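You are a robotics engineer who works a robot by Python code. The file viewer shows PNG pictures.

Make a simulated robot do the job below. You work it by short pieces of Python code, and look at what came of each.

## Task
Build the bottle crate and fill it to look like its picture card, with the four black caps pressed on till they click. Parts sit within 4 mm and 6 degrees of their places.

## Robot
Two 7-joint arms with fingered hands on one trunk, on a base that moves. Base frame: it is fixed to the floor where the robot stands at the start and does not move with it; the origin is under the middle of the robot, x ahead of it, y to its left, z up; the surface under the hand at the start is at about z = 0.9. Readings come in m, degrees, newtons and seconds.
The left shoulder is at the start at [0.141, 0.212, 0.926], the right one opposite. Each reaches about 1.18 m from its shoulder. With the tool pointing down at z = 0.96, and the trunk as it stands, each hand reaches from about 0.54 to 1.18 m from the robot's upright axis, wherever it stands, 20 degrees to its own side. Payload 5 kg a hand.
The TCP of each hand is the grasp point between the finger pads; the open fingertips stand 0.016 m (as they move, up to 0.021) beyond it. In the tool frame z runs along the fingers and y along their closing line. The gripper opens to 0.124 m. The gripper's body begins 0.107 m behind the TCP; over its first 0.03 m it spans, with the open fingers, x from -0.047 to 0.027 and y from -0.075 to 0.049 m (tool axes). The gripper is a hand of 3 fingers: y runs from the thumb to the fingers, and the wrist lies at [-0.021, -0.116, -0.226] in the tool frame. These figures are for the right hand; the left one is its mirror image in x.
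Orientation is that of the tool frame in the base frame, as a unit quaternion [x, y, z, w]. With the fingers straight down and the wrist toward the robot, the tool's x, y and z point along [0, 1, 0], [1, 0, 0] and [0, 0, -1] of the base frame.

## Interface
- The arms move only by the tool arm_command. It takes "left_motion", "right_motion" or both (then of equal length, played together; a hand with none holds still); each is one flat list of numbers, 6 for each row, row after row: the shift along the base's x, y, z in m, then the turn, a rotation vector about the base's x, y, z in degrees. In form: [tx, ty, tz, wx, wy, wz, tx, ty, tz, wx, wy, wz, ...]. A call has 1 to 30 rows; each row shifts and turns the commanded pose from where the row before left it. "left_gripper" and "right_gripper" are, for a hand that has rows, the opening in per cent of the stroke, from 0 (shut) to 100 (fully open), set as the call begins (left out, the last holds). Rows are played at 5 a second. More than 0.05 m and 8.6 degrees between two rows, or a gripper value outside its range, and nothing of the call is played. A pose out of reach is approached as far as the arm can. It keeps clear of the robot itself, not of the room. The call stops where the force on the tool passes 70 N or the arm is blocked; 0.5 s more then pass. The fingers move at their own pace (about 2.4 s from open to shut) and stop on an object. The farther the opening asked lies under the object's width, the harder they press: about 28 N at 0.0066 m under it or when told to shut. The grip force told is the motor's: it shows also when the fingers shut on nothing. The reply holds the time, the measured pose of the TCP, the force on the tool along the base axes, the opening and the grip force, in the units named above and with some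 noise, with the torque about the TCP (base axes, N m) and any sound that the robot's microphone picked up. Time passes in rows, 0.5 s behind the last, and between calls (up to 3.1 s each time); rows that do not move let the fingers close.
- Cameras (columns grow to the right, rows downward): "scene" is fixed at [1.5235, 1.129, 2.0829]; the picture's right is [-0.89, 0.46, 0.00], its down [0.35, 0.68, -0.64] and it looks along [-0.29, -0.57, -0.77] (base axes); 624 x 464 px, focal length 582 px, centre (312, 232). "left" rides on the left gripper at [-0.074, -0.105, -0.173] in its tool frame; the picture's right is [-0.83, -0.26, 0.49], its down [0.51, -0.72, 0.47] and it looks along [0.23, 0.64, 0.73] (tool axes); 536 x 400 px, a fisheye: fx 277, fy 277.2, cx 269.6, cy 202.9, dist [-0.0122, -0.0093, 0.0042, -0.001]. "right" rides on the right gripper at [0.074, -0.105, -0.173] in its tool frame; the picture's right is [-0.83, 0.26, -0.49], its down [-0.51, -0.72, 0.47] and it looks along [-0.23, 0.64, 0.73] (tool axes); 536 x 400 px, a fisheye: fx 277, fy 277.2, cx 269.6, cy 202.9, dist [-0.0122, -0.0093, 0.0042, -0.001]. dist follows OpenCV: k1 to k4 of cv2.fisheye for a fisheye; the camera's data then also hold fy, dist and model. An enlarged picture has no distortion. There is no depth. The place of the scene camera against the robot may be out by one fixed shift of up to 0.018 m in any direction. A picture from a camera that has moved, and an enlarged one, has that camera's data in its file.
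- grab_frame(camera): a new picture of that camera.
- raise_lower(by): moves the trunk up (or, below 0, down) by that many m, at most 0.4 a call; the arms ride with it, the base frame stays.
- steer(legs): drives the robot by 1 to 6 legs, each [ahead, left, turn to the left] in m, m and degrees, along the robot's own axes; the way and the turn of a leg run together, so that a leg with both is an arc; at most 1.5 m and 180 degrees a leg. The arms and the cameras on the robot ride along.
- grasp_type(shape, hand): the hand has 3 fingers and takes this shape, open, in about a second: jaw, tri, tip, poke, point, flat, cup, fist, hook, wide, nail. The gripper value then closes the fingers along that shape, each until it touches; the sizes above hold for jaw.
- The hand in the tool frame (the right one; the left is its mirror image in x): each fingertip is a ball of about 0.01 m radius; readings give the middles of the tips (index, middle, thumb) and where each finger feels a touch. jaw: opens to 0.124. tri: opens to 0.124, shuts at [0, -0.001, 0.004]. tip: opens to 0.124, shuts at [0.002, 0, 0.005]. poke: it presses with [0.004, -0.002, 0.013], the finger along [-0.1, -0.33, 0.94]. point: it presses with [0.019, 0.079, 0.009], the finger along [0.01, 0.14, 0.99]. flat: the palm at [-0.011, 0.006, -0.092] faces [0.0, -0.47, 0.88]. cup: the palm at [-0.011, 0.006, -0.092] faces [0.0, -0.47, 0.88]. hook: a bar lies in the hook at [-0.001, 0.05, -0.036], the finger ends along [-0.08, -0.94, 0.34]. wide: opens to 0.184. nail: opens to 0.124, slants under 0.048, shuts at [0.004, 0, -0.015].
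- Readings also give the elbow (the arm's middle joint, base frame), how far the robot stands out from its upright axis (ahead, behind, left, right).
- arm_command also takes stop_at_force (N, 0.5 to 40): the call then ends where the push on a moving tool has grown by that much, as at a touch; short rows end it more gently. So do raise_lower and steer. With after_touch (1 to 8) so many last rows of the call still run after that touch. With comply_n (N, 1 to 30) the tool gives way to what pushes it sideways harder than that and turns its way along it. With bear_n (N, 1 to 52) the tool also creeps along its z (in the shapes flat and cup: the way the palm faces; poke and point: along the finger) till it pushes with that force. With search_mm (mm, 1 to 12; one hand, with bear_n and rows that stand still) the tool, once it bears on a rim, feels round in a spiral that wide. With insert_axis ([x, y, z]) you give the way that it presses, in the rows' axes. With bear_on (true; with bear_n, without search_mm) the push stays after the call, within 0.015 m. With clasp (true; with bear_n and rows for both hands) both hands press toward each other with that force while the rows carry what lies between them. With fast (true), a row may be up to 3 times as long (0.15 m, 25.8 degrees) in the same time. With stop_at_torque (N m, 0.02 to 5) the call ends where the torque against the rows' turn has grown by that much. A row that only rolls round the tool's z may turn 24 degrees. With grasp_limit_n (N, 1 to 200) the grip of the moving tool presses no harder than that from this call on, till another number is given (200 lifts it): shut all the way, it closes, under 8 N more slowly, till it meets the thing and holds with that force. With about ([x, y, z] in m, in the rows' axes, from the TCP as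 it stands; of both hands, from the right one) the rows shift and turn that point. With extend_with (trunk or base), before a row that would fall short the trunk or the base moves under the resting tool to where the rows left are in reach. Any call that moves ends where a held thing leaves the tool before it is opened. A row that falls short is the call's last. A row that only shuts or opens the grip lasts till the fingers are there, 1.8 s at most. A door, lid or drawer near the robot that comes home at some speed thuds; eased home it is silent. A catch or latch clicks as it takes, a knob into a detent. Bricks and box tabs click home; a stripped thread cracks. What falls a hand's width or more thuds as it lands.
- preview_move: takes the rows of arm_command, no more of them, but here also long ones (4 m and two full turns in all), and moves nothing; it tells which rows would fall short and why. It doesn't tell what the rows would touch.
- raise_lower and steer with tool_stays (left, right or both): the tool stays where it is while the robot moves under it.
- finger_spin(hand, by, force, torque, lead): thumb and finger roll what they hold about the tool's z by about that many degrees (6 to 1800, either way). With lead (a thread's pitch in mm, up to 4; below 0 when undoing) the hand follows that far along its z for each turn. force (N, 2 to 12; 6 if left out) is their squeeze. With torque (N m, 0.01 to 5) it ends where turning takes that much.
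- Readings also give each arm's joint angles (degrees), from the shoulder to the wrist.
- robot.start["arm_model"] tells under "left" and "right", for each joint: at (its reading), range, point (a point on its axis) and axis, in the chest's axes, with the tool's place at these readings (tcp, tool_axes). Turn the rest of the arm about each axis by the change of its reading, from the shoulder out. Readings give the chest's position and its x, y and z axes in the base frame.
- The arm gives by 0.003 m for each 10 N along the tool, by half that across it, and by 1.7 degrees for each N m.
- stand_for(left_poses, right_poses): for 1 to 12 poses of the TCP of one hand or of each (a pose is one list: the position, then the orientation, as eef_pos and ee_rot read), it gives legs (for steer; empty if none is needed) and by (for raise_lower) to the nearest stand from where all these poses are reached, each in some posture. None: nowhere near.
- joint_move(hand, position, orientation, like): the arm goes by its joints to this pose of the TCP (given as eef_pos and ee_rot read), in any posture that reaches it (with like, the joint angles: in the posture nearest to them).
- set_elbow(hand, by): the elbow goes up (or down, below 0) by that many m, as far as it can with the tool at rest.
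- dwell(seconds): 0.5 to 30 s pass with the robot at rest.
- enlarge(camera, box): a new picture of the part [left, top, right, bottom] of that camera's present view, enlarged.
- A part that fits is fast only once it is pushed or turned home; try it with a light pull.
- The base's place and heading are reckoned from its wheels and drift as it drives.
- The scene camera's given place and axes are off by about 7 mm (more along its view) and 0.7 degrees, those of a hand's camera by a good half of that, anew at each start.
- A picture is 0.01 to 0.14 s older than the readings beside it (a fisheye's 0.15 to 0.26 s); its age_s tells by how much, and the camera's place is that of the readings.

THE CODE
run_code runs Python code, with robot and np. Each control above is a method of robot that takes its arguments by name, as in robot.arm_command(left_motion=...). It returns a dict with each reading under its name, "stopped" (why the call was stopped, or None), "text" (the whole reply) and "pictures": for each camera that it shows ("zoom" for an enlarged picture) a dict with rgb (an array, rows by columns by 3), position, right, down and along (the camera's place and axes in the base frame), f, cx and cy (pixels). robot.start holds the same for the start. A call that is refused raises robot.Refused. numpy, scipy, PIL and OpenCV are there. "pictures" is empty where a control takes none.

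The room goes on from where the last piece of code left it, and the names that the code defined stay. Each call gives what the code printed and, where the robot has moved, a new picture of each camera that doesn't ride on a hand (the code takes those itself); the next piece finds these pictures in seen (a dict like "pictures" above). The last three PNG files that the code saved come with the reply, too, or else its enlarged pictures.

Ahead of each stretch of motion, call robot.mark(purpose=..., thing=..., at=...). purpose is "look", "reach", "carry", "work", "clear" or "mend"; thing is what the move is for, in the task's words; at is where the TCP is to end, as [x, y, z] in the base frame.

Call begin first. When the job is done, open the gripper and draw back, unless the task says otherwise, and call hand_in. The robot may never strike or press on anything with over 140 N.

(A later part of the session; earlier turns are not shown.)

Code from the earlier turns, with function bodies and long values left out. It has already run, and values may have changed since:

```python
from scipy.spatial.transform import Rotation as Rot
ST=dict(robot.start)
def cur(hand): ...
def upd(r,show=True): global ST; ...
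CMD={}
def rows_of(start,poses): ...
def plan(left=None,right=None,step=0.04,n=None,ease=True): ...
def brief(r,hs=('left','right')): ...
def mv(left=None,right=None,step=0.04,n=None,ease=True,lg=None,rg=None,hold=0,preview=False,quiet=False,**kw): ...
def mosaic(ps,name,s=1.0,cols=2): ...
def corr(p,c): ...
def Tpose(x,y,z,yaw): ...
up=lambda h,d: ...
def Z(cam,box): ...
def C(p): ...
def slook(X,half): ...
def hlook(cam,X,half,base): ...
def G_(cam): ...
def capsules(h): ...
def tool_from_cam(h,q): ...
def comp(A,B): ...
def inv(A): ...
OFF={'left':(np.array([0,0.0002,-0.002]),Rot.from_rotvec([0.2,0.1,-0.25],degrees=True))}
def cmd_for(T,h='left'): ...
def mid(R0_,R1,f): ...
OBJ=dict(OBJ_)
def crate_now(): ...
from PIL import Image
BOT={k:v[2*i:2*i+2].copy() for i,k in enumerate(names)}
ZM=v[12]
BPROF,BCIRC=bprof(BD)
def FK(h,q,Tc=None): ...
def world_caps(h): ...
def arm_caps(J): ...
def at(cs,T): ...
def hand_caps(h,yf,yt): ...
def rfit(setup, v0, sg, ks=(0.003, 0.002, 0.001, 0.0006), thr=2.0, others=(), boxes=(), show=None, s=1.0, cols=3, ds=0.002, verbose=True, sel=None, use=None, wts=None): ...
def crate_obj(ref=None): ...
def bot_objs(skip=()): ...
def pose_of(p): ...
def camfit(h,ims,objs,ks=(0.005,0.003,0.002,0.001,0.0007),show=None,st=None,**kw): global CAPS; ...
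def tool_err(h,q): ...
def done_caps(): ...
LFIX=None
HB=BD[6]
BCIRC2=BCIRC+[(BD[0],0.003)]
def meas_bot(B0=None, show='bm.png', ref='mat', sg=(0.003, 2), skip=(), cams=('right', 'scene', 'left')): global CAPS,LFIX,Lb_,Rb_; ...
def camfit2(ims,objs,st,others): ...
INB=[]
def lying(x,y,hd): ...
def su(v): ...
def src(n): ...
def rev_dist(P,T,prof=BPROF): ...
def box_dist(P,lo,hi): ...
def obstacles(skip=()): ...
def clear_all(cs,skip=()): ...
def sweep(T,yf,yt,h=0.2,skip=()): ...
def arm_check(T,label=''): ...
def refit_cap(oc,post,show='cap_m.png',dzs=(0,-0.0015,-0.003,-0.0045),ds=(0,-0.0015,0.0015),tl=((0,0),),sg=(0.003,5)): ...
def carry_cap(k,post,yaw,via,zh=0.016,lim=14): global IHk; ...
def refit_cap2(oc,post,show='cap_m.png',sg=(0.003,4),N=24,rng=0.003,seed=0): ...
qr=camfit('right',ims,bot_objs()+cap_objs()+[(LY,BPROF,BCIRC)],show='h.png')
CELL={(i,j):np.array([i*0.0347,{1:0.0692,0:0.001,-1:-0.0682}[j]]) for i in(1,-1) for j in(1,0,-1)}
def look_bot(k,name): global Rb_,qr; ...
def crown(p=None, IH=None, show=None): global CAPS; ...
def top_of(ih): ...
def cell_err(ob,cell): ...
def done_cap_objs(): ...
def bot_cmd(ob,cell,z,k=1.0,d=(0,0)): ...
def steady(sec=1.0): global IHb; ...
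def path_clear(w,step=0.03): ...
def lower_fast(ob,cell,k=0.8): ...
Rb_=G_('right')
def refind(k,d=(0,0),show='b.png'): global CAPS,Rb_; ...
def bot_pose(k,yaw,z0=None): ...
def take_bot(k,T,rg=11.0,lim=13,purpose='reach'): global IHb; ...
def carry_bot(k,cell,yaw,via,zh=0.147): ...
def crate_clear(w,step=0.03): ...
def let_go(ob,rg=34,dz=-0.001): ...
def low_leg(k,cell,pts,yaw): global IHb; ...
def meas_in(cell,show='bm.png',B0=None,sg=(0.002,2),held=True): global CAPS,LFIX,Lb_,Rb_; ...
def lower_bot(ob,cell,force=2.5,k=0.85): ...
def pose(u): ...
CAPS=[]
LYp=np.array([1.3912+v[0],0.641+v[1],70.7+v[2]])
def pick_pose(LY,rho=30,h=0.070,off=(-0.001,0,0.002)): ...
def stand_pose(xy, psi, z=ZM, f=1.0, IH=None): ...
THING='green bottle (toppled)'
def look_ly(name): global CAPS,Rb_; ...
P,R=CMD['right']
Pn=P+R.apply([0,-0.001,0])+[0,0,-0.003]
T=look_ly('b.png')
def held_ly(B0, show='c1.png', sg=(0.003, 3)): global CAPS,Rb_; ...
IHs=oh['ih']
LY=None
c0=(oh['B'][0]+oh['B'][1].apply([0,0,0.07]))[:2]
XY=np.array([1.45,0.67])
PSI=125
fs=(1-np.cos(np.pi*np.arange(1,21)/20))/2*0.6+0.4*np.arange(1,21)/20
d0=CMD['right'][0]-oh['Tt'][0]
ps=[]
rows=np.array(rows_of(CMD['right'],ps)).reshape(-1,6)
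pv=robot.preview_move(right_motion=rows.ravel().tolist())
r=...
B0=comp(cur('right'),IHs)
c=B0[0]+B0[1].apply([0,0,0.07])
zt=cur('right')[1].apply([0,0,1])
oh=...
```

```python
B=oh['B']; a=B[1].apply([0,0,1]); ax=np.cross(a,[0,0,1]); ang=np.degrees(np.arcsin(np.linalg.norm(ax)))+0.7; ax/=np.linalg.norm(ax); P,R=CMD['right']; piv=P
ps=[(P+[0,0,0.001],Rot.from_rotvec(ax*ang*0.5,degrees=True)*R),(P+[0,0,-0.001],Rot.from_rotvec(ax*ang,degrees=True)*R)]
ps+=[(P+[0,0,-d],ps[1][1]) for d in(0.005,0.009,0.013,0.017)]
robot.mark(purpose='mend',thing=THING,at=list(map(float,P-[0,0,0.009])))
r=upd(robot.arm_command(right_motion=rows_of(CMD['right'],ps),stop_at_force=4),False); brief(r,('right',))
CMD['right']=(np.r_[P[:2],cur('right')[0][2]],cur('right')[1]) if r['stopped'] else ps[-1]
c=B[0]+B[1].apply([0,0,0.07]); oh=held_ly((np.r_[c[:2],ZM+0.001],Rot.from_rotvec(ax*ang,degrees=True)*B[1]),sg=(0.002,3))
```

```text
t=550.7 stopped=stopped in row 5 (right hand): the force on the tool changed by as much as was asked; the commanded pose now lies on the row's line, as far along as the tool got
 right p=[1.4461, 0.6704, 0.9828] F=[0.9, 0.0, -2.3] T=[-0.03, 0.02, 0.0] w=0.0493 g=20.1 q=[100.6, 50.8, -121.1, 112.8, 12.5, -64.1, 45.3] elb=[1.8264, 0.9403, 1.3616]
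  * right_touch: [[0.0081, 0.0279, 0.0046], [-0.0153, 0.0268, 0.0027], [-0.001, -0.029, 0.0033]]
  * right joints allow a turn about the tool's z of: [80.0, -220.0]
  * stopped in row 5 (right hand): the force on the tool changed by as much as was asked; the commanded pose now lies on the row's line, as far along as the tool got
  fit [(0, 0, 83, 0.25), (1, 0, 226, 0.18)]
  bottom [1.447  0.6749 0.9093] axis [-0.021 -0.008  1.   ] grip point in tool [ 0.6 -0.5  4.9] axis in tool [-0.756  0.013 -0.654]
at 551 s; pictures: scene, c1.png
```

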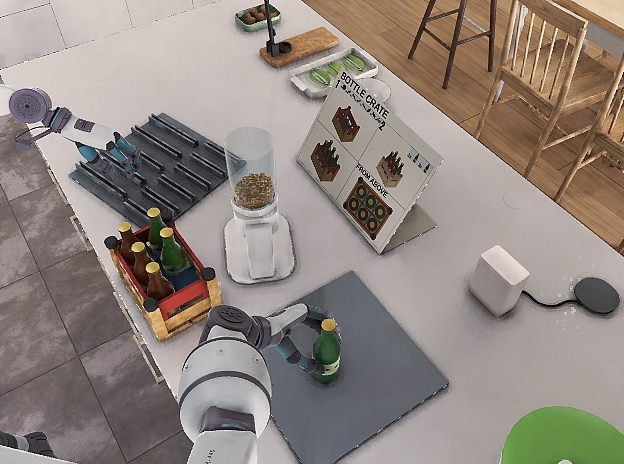

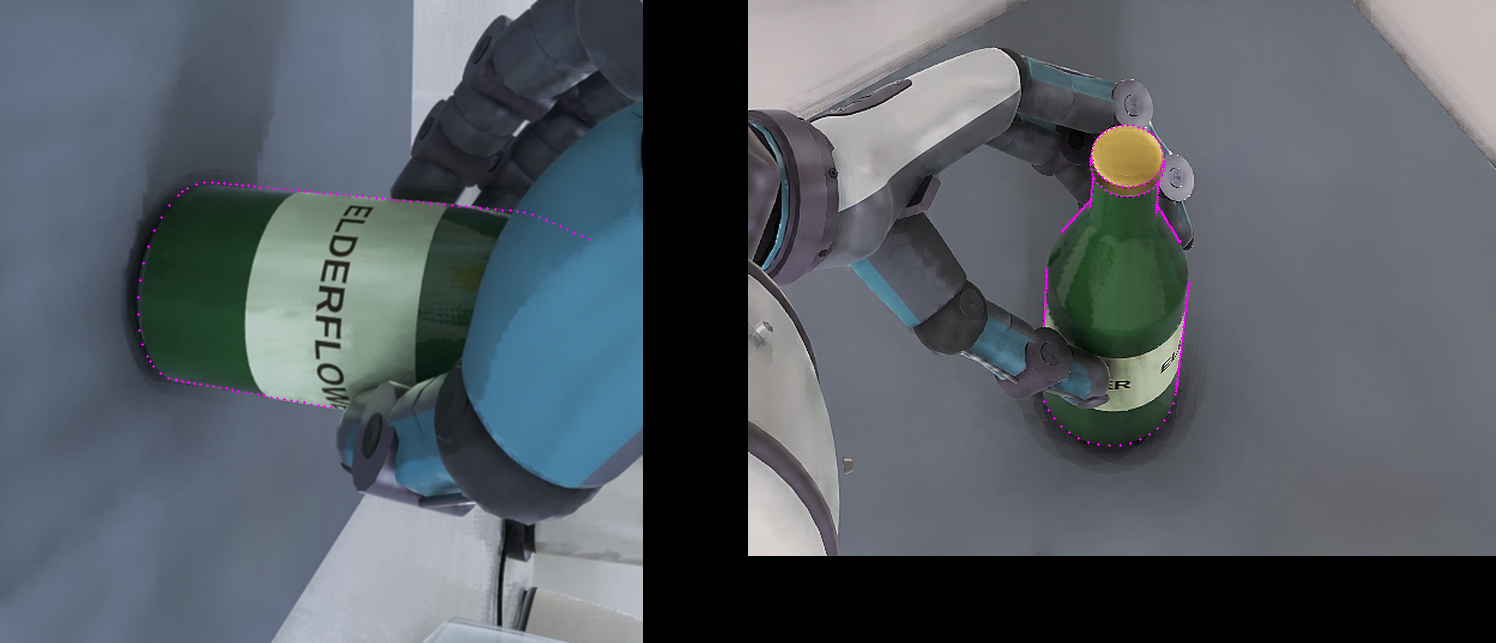

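```python
robot.mark(purpose='mend',thing=THING,at=list(map(float,CMD['right'][0])))
r=mv(right=up('right',[0,0,-0.001]),n=1,hold=3,rg=66)
BOT['G2']=oh['B'][0][:2].copy(); tp=np.array(ST['right_fingertips']); CAPS=world_caps('right')[:-4]; ps_=[C(slook(np.r_[BOT['G2'],0.99],55))]
v=rfit(lambda v:(ps_,[((np.r_[BOT['G2']+v,ZM],Rot.identity()),BPROF,BCIRC2)]),np.zeros(2),[0.005]*2,ks=(0.006,0.003,0.0015,0.0008),show='c1.png',s=1.2,cols=1); BOT['G2']=BOT['G2']+v; print(BOT['G2'])
Tk=cmd_for(bot_pose('G2',220),'right'); P0,R0_=CMD['right']
w1=[(np.r_[(P0[:2]+Tk[0][:2])/2,P0[2]+0.065],mid(R0_,Tk[1],0.2))]; w2=[(Tk[0]+[0,0,-0.008],mid(R0_,Tk[1],0.6)),Tk]
PS,n=plan(None,w1,0.025); print(n,min(clear_all(at(hand_caps('right',0.051,-0.051),(p_[0]+OFF['right'][0],p_[1])))[0] for p_ in PS['right']))
sv=CMD['right']; CMD['right']=w1[-1]; PS,n=plan(None,w2,0.025); CMD['right']=sv; print(n,[float(clear_all(at(hand_caps('right',0.032,-0.033),(p_[0]+OFF['right'][0],p_[1])))[0][0]) for p_ in PS['right']])
```

```text
t=552.0 stopped=None
 right p=[1.4469, 0.6686, 0.9823] F=[0.4, -0.3, -0.2] T=[0.01, -0.05, -0.01] w=0.0767 g=0.0 q=[100.5, 50.7, -121.1, 112.6, 12.5, -64.0, 45.3] elb=[1.8255, 0.9418, 1.3575]
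  * left_mean force: [0.48, 0.15, 0.17]
  * right_mean force: [0.67, 0.53, 0.23]
  * right joints allow a turn about the tool's z of: [80.0, -220.0]
  fit [(0, 0, 226, 0.23)]
[1.4464 0.6753]
4 (np.float64(9.4), 'G2', 6)
11 [2.9, 4.1, 5.4, 6.8, 7.5, 7.6, 7.8, 8.0, 8.2, 8.3, 8.4]
at 552 s; pictures: scene, c1.png
```

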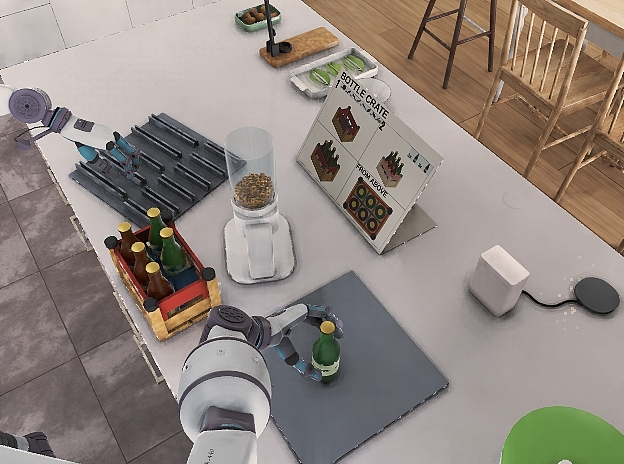

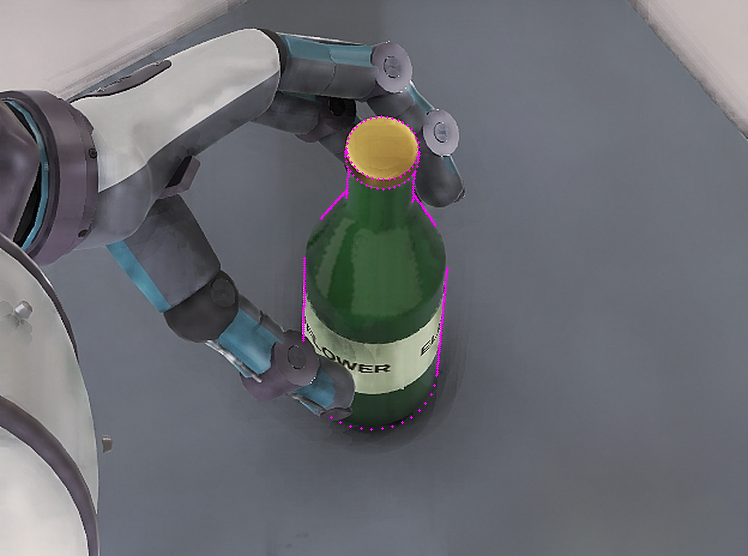

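```python
THING='green bottle'; robot.mark(purpose='reach',thing=THING,at=list(map(float,Tk[0])))
w1=[(np.r_[(P0[:2]+Tk[0][:2])/2,P0[2]+0.075],mid(R0_,Tk[1],0.35))]; w2=[(Tk[0]+[0,0,-0.005],mid(R0_,Tk[1],0.7)),Tk]
r=mv(right=w1,step=0.025)
if not r['stopped']:
    r=mv(right=w2,step=0.033,rg=36)
    def look_bot(k,name):
        global Rb_,qr
        Rb_=G_('right'); c=np.r_[BOT[k],ZM+HB-0.02]
        ims=[hlook('right',c,50,Rb_),hlook('right',c-[0,0,0.1],90,Rb_),Z('right',[20,100,270,380])]
        qr=camfit('right',ims,bot_objs()+[crate_obj()],show=name); T=tool_err('right',qr)
        print('  top in tool',(T[1].inv().apply(np.r_[BOT[k],ZM+HB]-T[0])*1e3).round(1),'tips',ST['right_fingertips']); return T
    T=look_bot('G2','b.png')
```

```text
t=553.3 stopped=None
 right p=[1.4465, 0.6732, 1.0577] F=[-0.9, 0.9, 0.3] T=[-0.05, 0.0, 0.01] w=0.0784 g=0.1 q=[110.9, 57.0, -118.8, 112.6, 39.2, -49.9, 33.2] elb=[1.868, 0.9793, 1.4143]
  * right joints allow a turn about the tool's z of: [130.0, -200.0]
t=555.1 stopped=None
 right p=[1.4458, 0.6736, 1.0749] F=[0.0, 0.3, -1.3] T=[0.02, 0.02, 0.01] w=0.0446 g=0.1 q=[111.4, 59.6, -115.5, 97.6, 98.1, -37.7, -6.0] elb=[1.8858, 0.9855, 1.415]
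  * right joints allow a turn about the tool's z of: [170.0, -160.0]
  right tool [1.4474 0.6757 1.077 ] - reading [1.6 2.1 2.1] [ 0.09 -0.15  0.27] - cmd [0.5 1.9 1.7] [ 0.14 -0.05  0.48]
  top in tool [ -0.4   1.  -17.3] tips [[0.0093, 0.0316, 0.0052], [-0.0158, 0.031, 0.0054], [-0.0007, -0.032, 0.0031]]
at 555 s; pictures: scene, b.png
```

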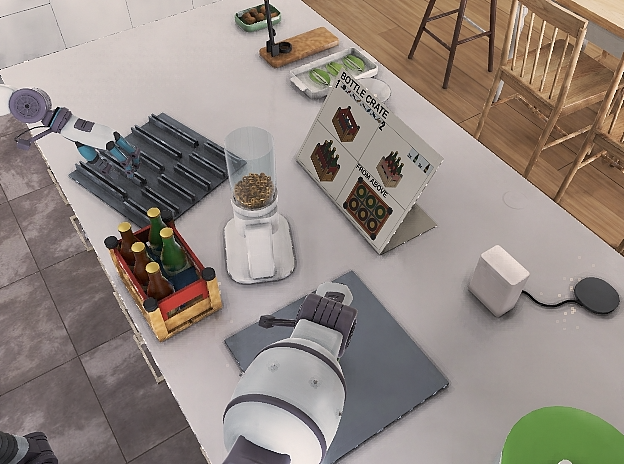

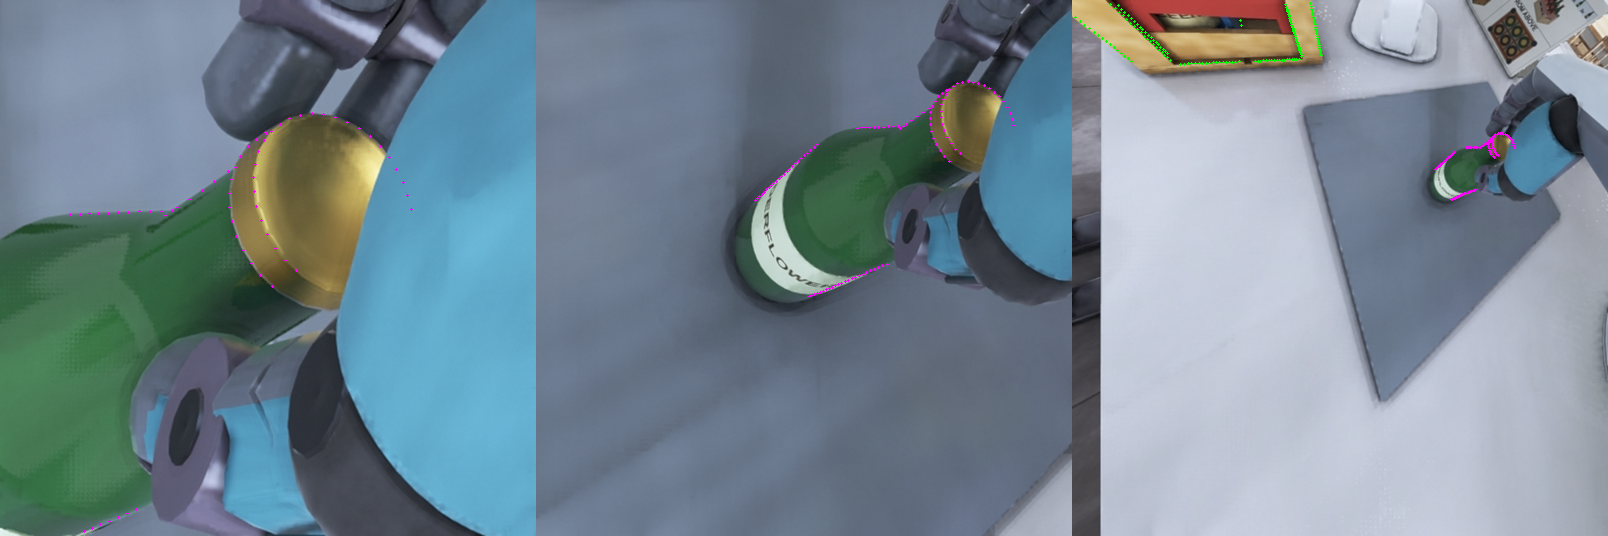

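```python
TOP=np.array([-0.0014,0.0018,-0.0195]); good=take_bot('G2',T)
```

```text
top in tool [  0.55  -0.5  -19.59] bottom [  0.2   0.5 168.6] sd [0.13 0.03 0.18 0.01 0.03]
t=556.7 stopped=None
 right p=[1.4483, 0.675, 1.0739] F=[-1.2, -1.4, -0.3] T=[-0.06, 0.04, -0.03] w=0.0202 g=9.6 q=[111.3, 59.9, -115.5, 97.9, 97.8, -37.6, -5.8] elb=[1.8882, 0.9914, 1.4141]
  * left_mean force: [0.01, 0.11, 0.05]
  * right_mean force: [-0.29, -0.59, 0.02]
  * right_touch: [[0.005, 0.0119, 0.0052], [-0.0114, 0.0103, 0.0044], [0.0012, -0.0116, 0.0029]]
  * right joints allow a turn about the tool's z of: [170.0, -160.0]
  top in tool [ -0.45   1.27 -20.22] bottom [ -1.1   2.5 168. ] sd [0.16 0.04 0.21 0.02 0.04]
[[0.0088, 0.0193, 0.0049], [-0.0166, 0.0164, 0.004], [-0.0004, -0.0202, 0.0029]]
t=557.7 stopped=None
 right p=[1.4491, 0.6724, 1.0813] F=[-0.4, 0.0, -5.1] T=[-0.03, 0.01, 0.02] w=0.0184 g=12.9 q=[111.8, 60.1, -115.2, 98.4, 97.7, -38.2, -5.4] elb=[1.8887, 0.9907, 1.4175]
  * left_mean force: [0.19, -0.35, -0.39]
  * right_mean force: [0.11, -0.18, -4.64]
  * right_touch: [[0.0045, 0.0128, 0.0046], [-0.0107, 0.0104, 0.0041], [-0.0005, -0.0112, 0.0048]]
  * right joints allow a turn about the tool's z of: [170.0, -160.0]
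  top in tool [ -0.67   1.13 -19.87] bottom [ -0.2  -1.1 168.3] sd [0.15 0.04 0.2  0.02 0.04]
[[0.0088, 0.0193, 0.0049], [-0.0147, 0.0159, 0.0043], [-0.0004, -0.0202, 0.0029]]
HELD
at 558 s; pictures: scene, c1.png
```

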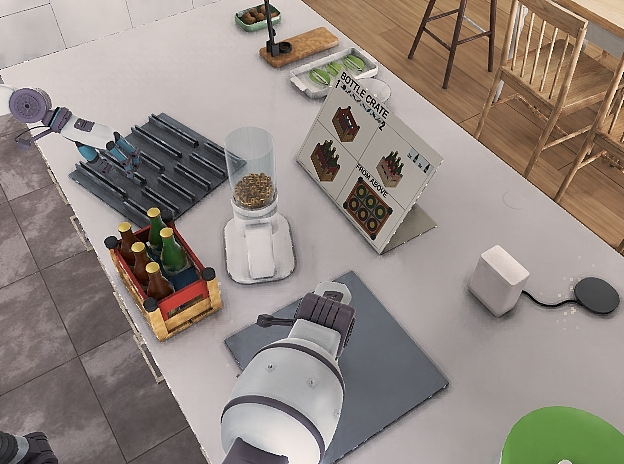

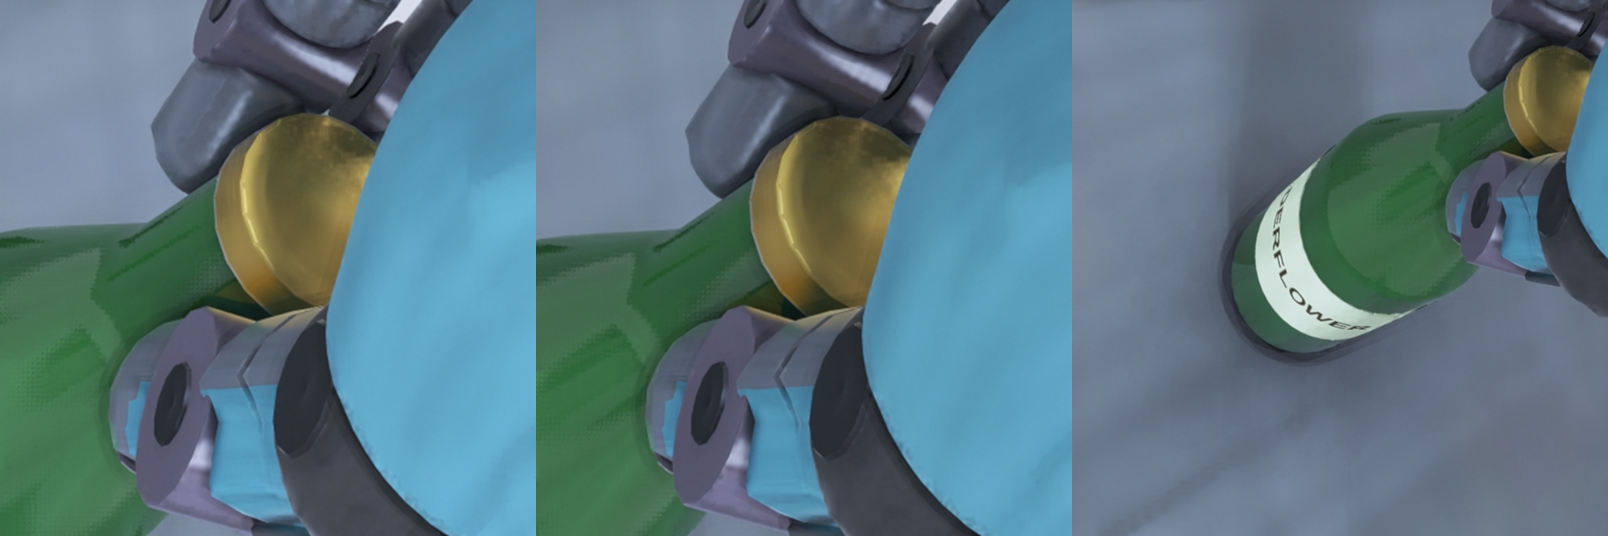

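```python
cell=(1,-1)
if low_leg('G2',cell,[(1.52,0.585),(1.58,0.505)],220):
    w=carry_bot('G2',cell,220,lambda P0,Pt:[(P0+[0.010,-0.014,0.07],0.2),(np.array([1.601,0.465,1.205]),0.6),(np.array([1.605,0.425,1.236]),1),(Pt+[-0.001,0.025,0.012],1)],zh=0.150)
    if path_clear(w)>0.012 and crate_clear(w)>0.007:
        r=mv(right=w,step=0.026,hold=1)
        if not r['stopped']:
            ob=meas_in(cell); mosaic([np.array(Image.open('bm_r.png')),np.array(Image.open('bm.png'))],'both.png',1,1)
```

```text
rows 9 bottle (0.116, 'in2', [1.58, 0.505, 1.086]) hand (0.08990000000000001, 'column')
t=559.9 stopped=None
 right p=[1.58, 0.5063, 1.0845] F=[0.3, 0.6, -5.6] T=[0.04, 0.01, 0.0] w=0.0184 g=12.8 q=[115.6, 55.4, -117.6, 123.0, 67.3, -41.3, 38.8] elb=[1.8614, 0.9672, 1.4378]
  * right_touch: [[0.0052, 0.013, 0.0049], [-0.0107, 0.0115, 0.0048], [0.0, -0.012, 0.0035]]
  * right joints allow a turn about the tool's z of: [130.0, -200.0]
  top in tool [ -1.07   1.81 -20.  ] bottom [  3.8  -4.6 168.1] sd [0.15 0.04 0.2  0.02 0.04]
[[0.0088, 0.0193, 0.0049], [-0.015, 0.0172, 0.0047], [-0.0004, -0.0202, 0.0029]] drift [-0.4   0.68 -0.12]
rows 10 bottle (0.013699999999999999, 'in2', [1.607, 0.353, 1.221]) hand (0.0798, 'hopper')
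crate 12.5
t=562.8 stopped=None
 right p=[1.6068, 0.3539, 1.2184] F=[0.5, -0.2, -5.5] T=[-0.05, -0.06, -0.02] w=0.0168 g=12.9 q=[124.4, 38.9, -109.1, 123.0, 76.3, -51.0, 52.7] elb=[1.7932, 0.8652, 1.5339]
  * right_touch: [[0.005, 0.0126, 0.0058], [-0.0101, 0.0114, 0.0046], [0.0004, -0.0127, 0.0042]]
  * right joints allow a turn about the tool's z of: [160.0, -210.0]
  left cam [ 0.3  0.1 -0. ] [-0.07  0.07  0.  ]
  right tool [1.6086 0.3544 1.2188] - reading [1.8 0.5 0.4] [ 0.21 -0.37 -0.61] - cmd [ 2.   1.  -1.8] [-0.15 -0.58 -0.51]
  fit [(0, 0, 73, 0.17), (1, 0, 157, 0.2), (2, 0, 117, 0.29), (3, 0, 88, 0.22)]
  lean [-2.32 -0.18] in tool [  1.3  -3.  171.2] top [ -1.5   2.1 -16.9]
  in crate: bottom - cell [-7.2   1.78] z 145.1 top - cell [0.44 2.21]
at 563 s; pictures: scene, c1.png
```

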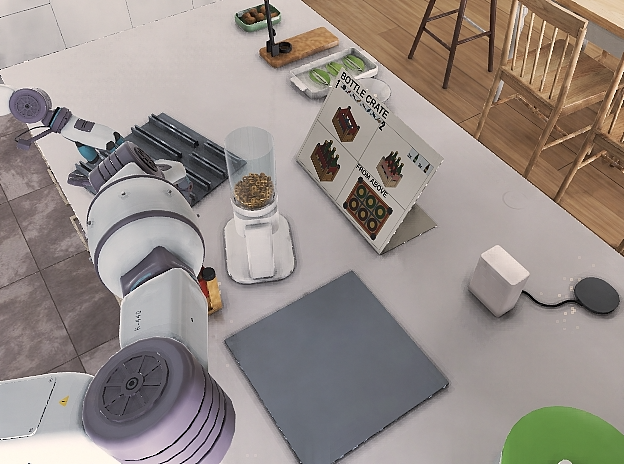

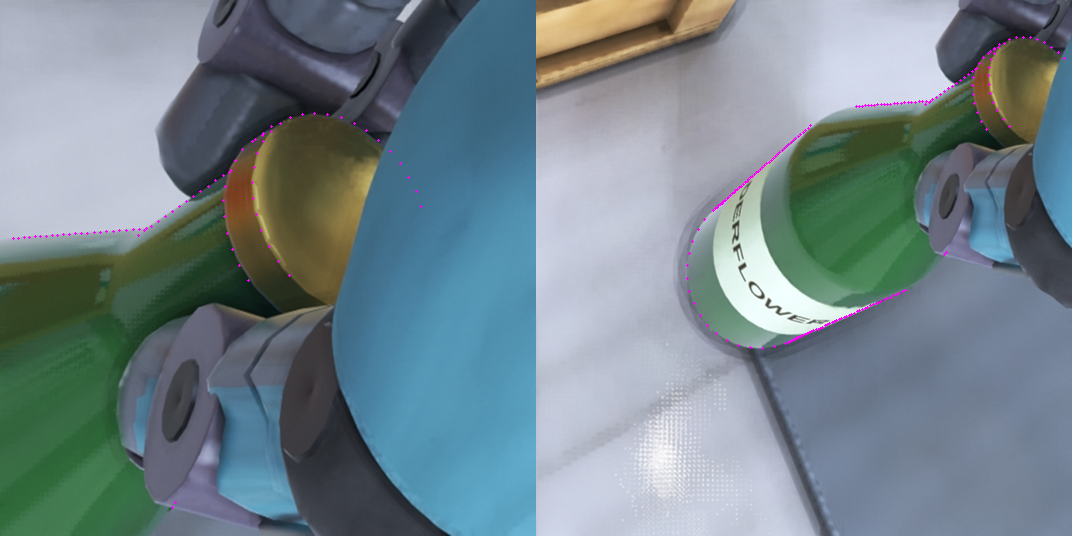

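View /workdir/runs/start0/both.png

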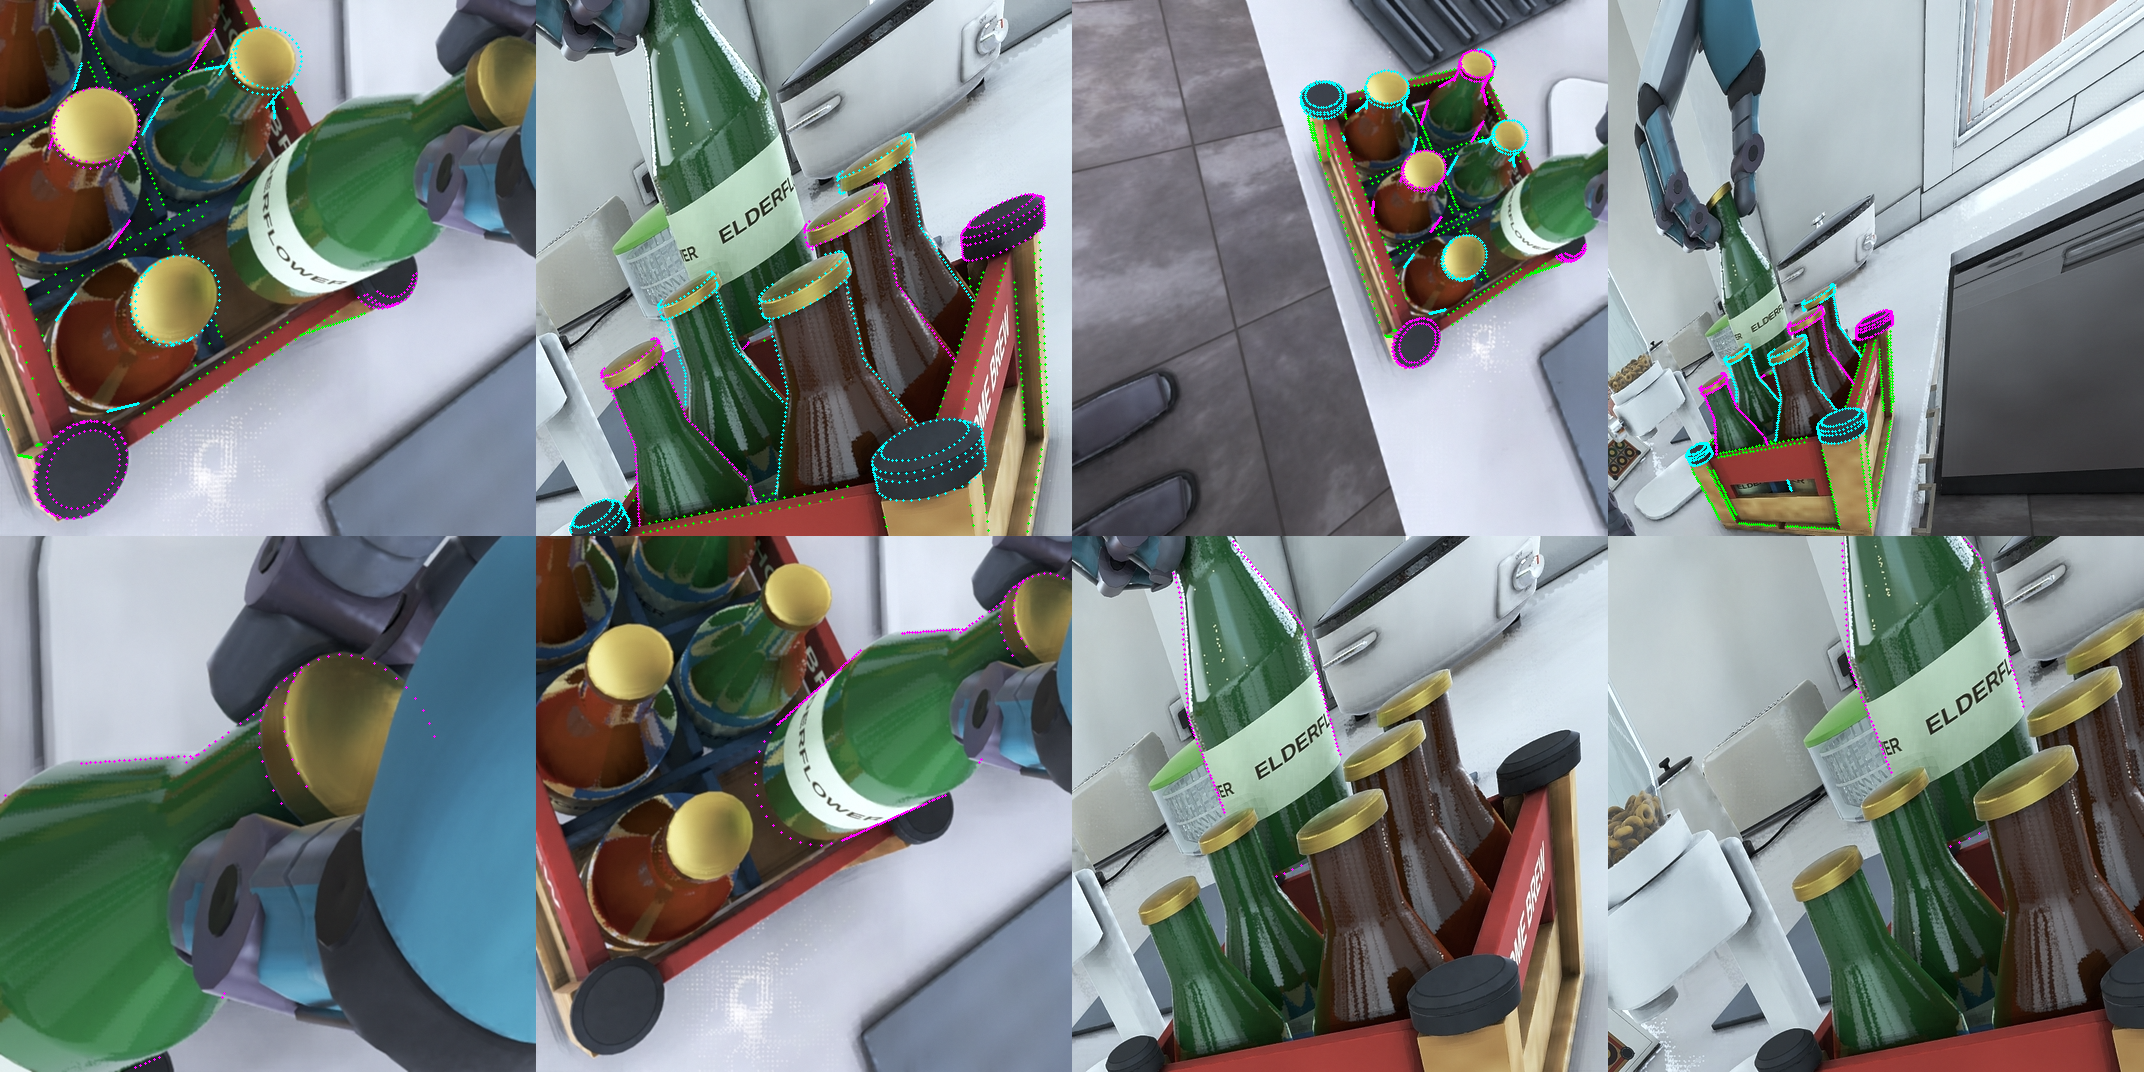

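```python
IHb=ob['ih']; ob['cmd']=CMD['right']; k=0.85; bias=np.array([-0.0008,-0.0006]); din=-CELL[cell]*[0.02,0.014]
ps=[bot_cmd(ob,cell,z,k,d=bias+din) for z in(0.140,0.130,0.118)]+[bot_cmd(ob,cell,z,k,d=bias) for z in(0.10,0.088,0.078,0.06,0.04,0.025,0.012)]
robot.mark(purpose='carry',thing=THING,at=list(map(float,bot_cmd(ob,cell,0.009,k)[0])))
r=upd(robot.arm_command(right_motion=rows_of(CMD['right'],ps),stop_at_force=2.5),False); brief(r,('right',))
CMD['right']=(np.r_[ps[-1][0][:2],cur('right')[0][2]],ps[-1][1]) if r['stopped'] else ps[-1]
ob2=meas_in(cell); print('open hand',clear_all(at(hand_caps('right',0.029,-0.030),(ob2['Tt'][0]-[0,0,0.005],ob2['Tt'][1]))))
```

```text
t=568.6 stopped=None
 right p=[1.6051, 0.355, 1.0869] F=[-0.2, -0.3, -4.7] T=[0.01, -0.01, -0.03] w=0.0176 g=13.3 q=[113.2, 37.9, -114.3, 124.4, 53.7, -48.0, 63.5] elb=[1.7616, 0.8595, 1.4524]
  * right_touch: [[0.0041, 0.0124, 0.0056], [-0.0114, 0.0095, 0.0052], [0.0004, -0.012, 0.0038]]
  * right joints allow a turn about the tool's z of: [120.0, -30.0]
  left cam [-0.1 -0.3  0.1] [ 0.   -0.04  0.01]
  right tool [1.6082 0.3565 1.0857] - reading [ 3.1  1.5 -1.2] [ 0.03 -0.23 -0.59] - cmd [ 2.1  0.4 -1.8] [-0.22 -0.36 -0.39]
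  fit [(0, 0, 87, 0.1), (1, 0, 124, 0.16), (2, 0, 43, 0.35), (3, 0, 41, 0.35)]
  lean [1.05 0.05] in tool [ -1.8   0.8 171.4] top [ -2.2   2.9 -16.8]
  in crate: bottom - cell [4.62 0.09] z 11.9 top - cell [ 1.18 -0.01]
open hand [(np.float64(12.1), 'in2', 7), (np.float64(16.3), 'in4', 1)]
at 569 s; pictures: scene
```

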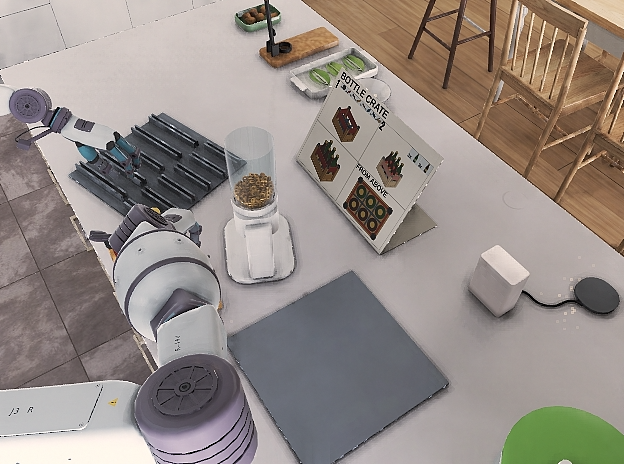

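```python
ob2['cmd']=CMD['right']; IHb=ob2['ih']
p1=bot_cmd(ob2,cell,0.0115,0.9,d=(0.0003,0.0)); robot.mark(purpose='carry',thing=THING,at=list(map(float,p1[0]-[0,0,0.003])))
r=mv(right=p1,n=2,ease=False,hold=1)
ob3=meas_in(cell)
```

```text
t=569.2 stopped=None
 right p=[1.6068, 0.3556, 1.0873] F=[0.3, -0.1, -4.7] T=[0.02, 0.04, 0.04] w=0.0176 g=13.3 q=[113.4, 37.9, -114.3, 124.3, 54.9, -47.9, 63.0] elb=[1.7628, 0.8618, 1.4527]
  * right_touch: [[0.0048, 0.0123, 0.0054], [-0.0107, 0.0097, 0.0046], [-0.0002, -0.0117, 0.0041]]
  * right joints allow a turn about the tool's z of: [120.0, -30.0]
  left cam [-0.  -0.3 -0.1] [ 0.01 -0.03  0.01]
  right tool [1.6095 0.3568 1.0851] - reading [ 2.7  1.2 -2.2] [-0.06  0.04 -0.6 ] - cmd [ 1.9  0.7 -2.1] [-0.19  0.13 -0.4 ]
  fit [(0, 0, 84, 0.1), (1, 0, 124, 0.14), (2, 0, 55, 0.28), (3, 0, 55, 0.28)]
  lean [0.73 0.39] in tool [ -0.3   0.7 169.8] top [ -1.4   1.5 -18.4]
  in crate: bottom - cell [0.88 0.76] z 12.9 top - cell [-1.52 -0.48]
at 569 s; pictures: scene
```

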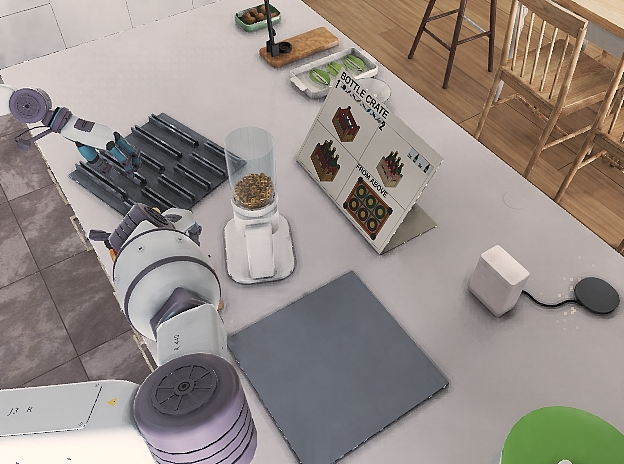

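```python
r=mv(right=up('right',[0.0004,0.0003,-0.0055]),n=2,ease=False)
ob3['B']=(ob3['B'][0]+[0.0004,0.0003,-0.0038],ob3['B'][1])
r=let_go(ob3,rg=32,dz=-0.0003)
if r['right_grip_force']<2:
    P0,R0_=CMD['right']; robot.mark(purpose='clear',thing=THING,at=[1.70,0.66,1.17])
    r=mv(right=[(P0+[0,0,0.05],R0_),(P0+[0.005,0.02,0.10],R0_)],step=0.03)
    Rb_=G_('right'); Lb_=G_('left'); tc=OBJ['crate1'][:3]+[0,0,0.10]
    FR=[hlook('right',tc,110,Rb_),hlook('right',tc+[0,0.03,0.06],75,Rb_),hlook('left',tc,100,Lb_),hlook('left',tc+[0,0,0.07],65,Lb_)]
    mosaic(FR,'fin1.png',1.0,4)
```

```text
t=569.9 stopped=None
 right p=[1.6075, 0.3561, 1.082] F=[0.3, 0.4, -2.0] T=[-0.02, 0.01, 0.0] w=0.018 g=13.0 q=[112.9, 37.9, -114.4, 124.4, 54.2, -48.0, 63.3] elb=[1.7626, 0.8629, 1.4498]
  * right_touch: [[0.0051, 0.0123, 0.0043], [-0.0117, 0.0094, 0.0058], [0.0008, -0.0123, 0.0039]]
  * right joints allow a turn about the tool's z of: [120.0, -30.0]
t=571.7 stopped=None
 right p=[1.607, 0.3577, 1.0799] F=[-0.2, 0.4, -0.8] T=[0.03, 0.01, 0.04] w=0.0397 g=0.1 q=[112.7, 38.0, -114.4, 124.3, 54.1, -47.9, 63.2] elb=[1.7616, 0.8596, 1.4483]
  * left_mean force: [0.14, 0.07, -0.23]
  * right_mean force: [0.2, 0.09, 0.29]
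  * right joints allow a turn about the tool's z of: [120.0, -30.0]
t=573.2 stopped=None
 right p=[1.6133, 0.3766, 1.1796] F=[-0.1, -0.5, -0.5] T=[0.01, 0.0, -0.01] w=0.0396 g=0.0 q=[122.3, 41.9, -111.8, 126.4, 68.7, -49.4, 55.5] elb=[1.8018, 0.8873, 1.5068]
  * right joints allow a turn about the tool's z of: [160.0, -210.0]
at 573 s; pictures: scene
```

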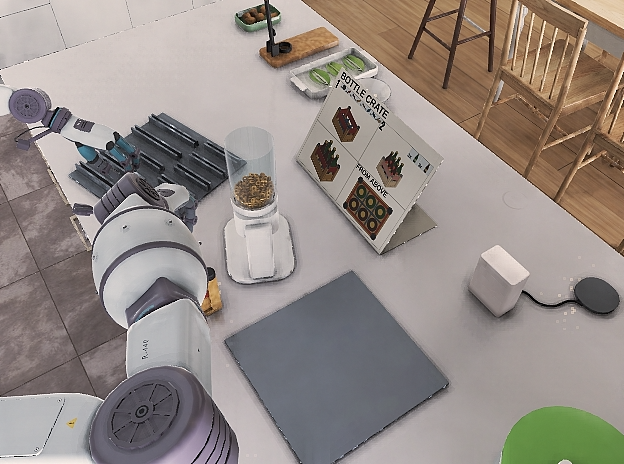

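```python
Tr=tool_from_cam('right',C(Rb_)); Pm=(np.array(ST['right_eef_pos'])+CMD['right'][0])/2+[0.0018,0.0005,-0.001]; dR=Rot.from_rotvec([0.15,-0.25,-0.6],degrees=True)
q=pose_of(C(Rb_)); q0={k:(Pm+dR.apply(v-Tr[0]) if k=='position' else dR.apply(v)) for k,v in q.items()}
CAPS=world_caps('right')[:-5]+capsules('left')[:-1]; st={'right':q0,'left':LFIX}
def cams(v,L): b={'right':corr(st['right'],v[0:6]),'left':corr(st['left'],v[6:12])}; return [{**p,**b[p['cam']]} for p in L]
fixed=[crate_obj()]+done_cap_objs()
v=rfit(lambda v:(cams(v,FR),fixed),np.zeros(12),[0.001]*3+[0.0007]*3+[0.002]*6,ks=(0.0025,0.0015,0.001,0.0006),others=[(T_,[(r_+0.002,z) for r_,z in BPROF]) for T_,_ in INB],verbose=False)
cs=cams(v,FR); Tc=Tpose(*OBJ['crate1']); bx=[(Tc[0],Tc[1],crate_now()[1])]; CELLS=[(-1,1),(-1,0),(-1,-1),(1,1),(1,0),(1,-1)]; res=[]
for i,(T_,_) in enumerate(INB):
    P0_=np.r_[T_[0][:2],OBJ['crate1'][2]+0.009]
    u=rfit(lambda u:(cs,[((P0_+u,Rot.identity()),BPROF,BCIRC2)]),np.zeros(3),[0.002,0.002,0.002],ks=(0.003,0.002,0.001,0.0006),boxes=bx,others=done_caps()+[o for j,o in enumerate(INB) if j!=i],verbose=False)
    L=Tc[1].inv().apply(P0_+u-Tc[0]); res.append(P0_+u); nom=np.array([CELLS[i][0]*0.0345,CELLS[i][1]*0.0688])
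    print(CELLS[i],'in crate',(L*1e3).round(1),'off the symmetric place',((L[:2]-nom)*1e3).round(1),round(float(np.linalg.norm(L[:2]-nom))*1e3,1))
objs=fixed+[((p,Rot.identity()),BPROF,BCIRC2) for p in res]
rfit(lambda u:(cs,objs),np.zeros(1),[1e-9],ks=(0.0006,),show='fin2.png',s=1.3,cols=2,verbose=False);
```

```text
(-1, 1) in crate [-36.2  68.7   8.5] off the symmetric place [-1.7 -0.1] 1.7
(-1, 0) in crate [-35.4  -0.9   8.5] off the symmetric place [-0.9 -0.9] 1.3
(-1, -1) in crate [-33.9 -68.1   8.4] off the symmetric place [0.6 0.7] 0.9
(1, 1) in crate [35.2 71.1  8.6] off the symmetric place [0.7 2.3] 2.4
(1, 0) in crate [32.1  0.8  8.5] off the symmetric place [-2.4  0.8] 2.5
(1, -1) in crate [ 31.6 -69.2   8.3] off the symmetric place [-2.9 -0.4] 2.9
at 573 s; pictures: fin2.png
```

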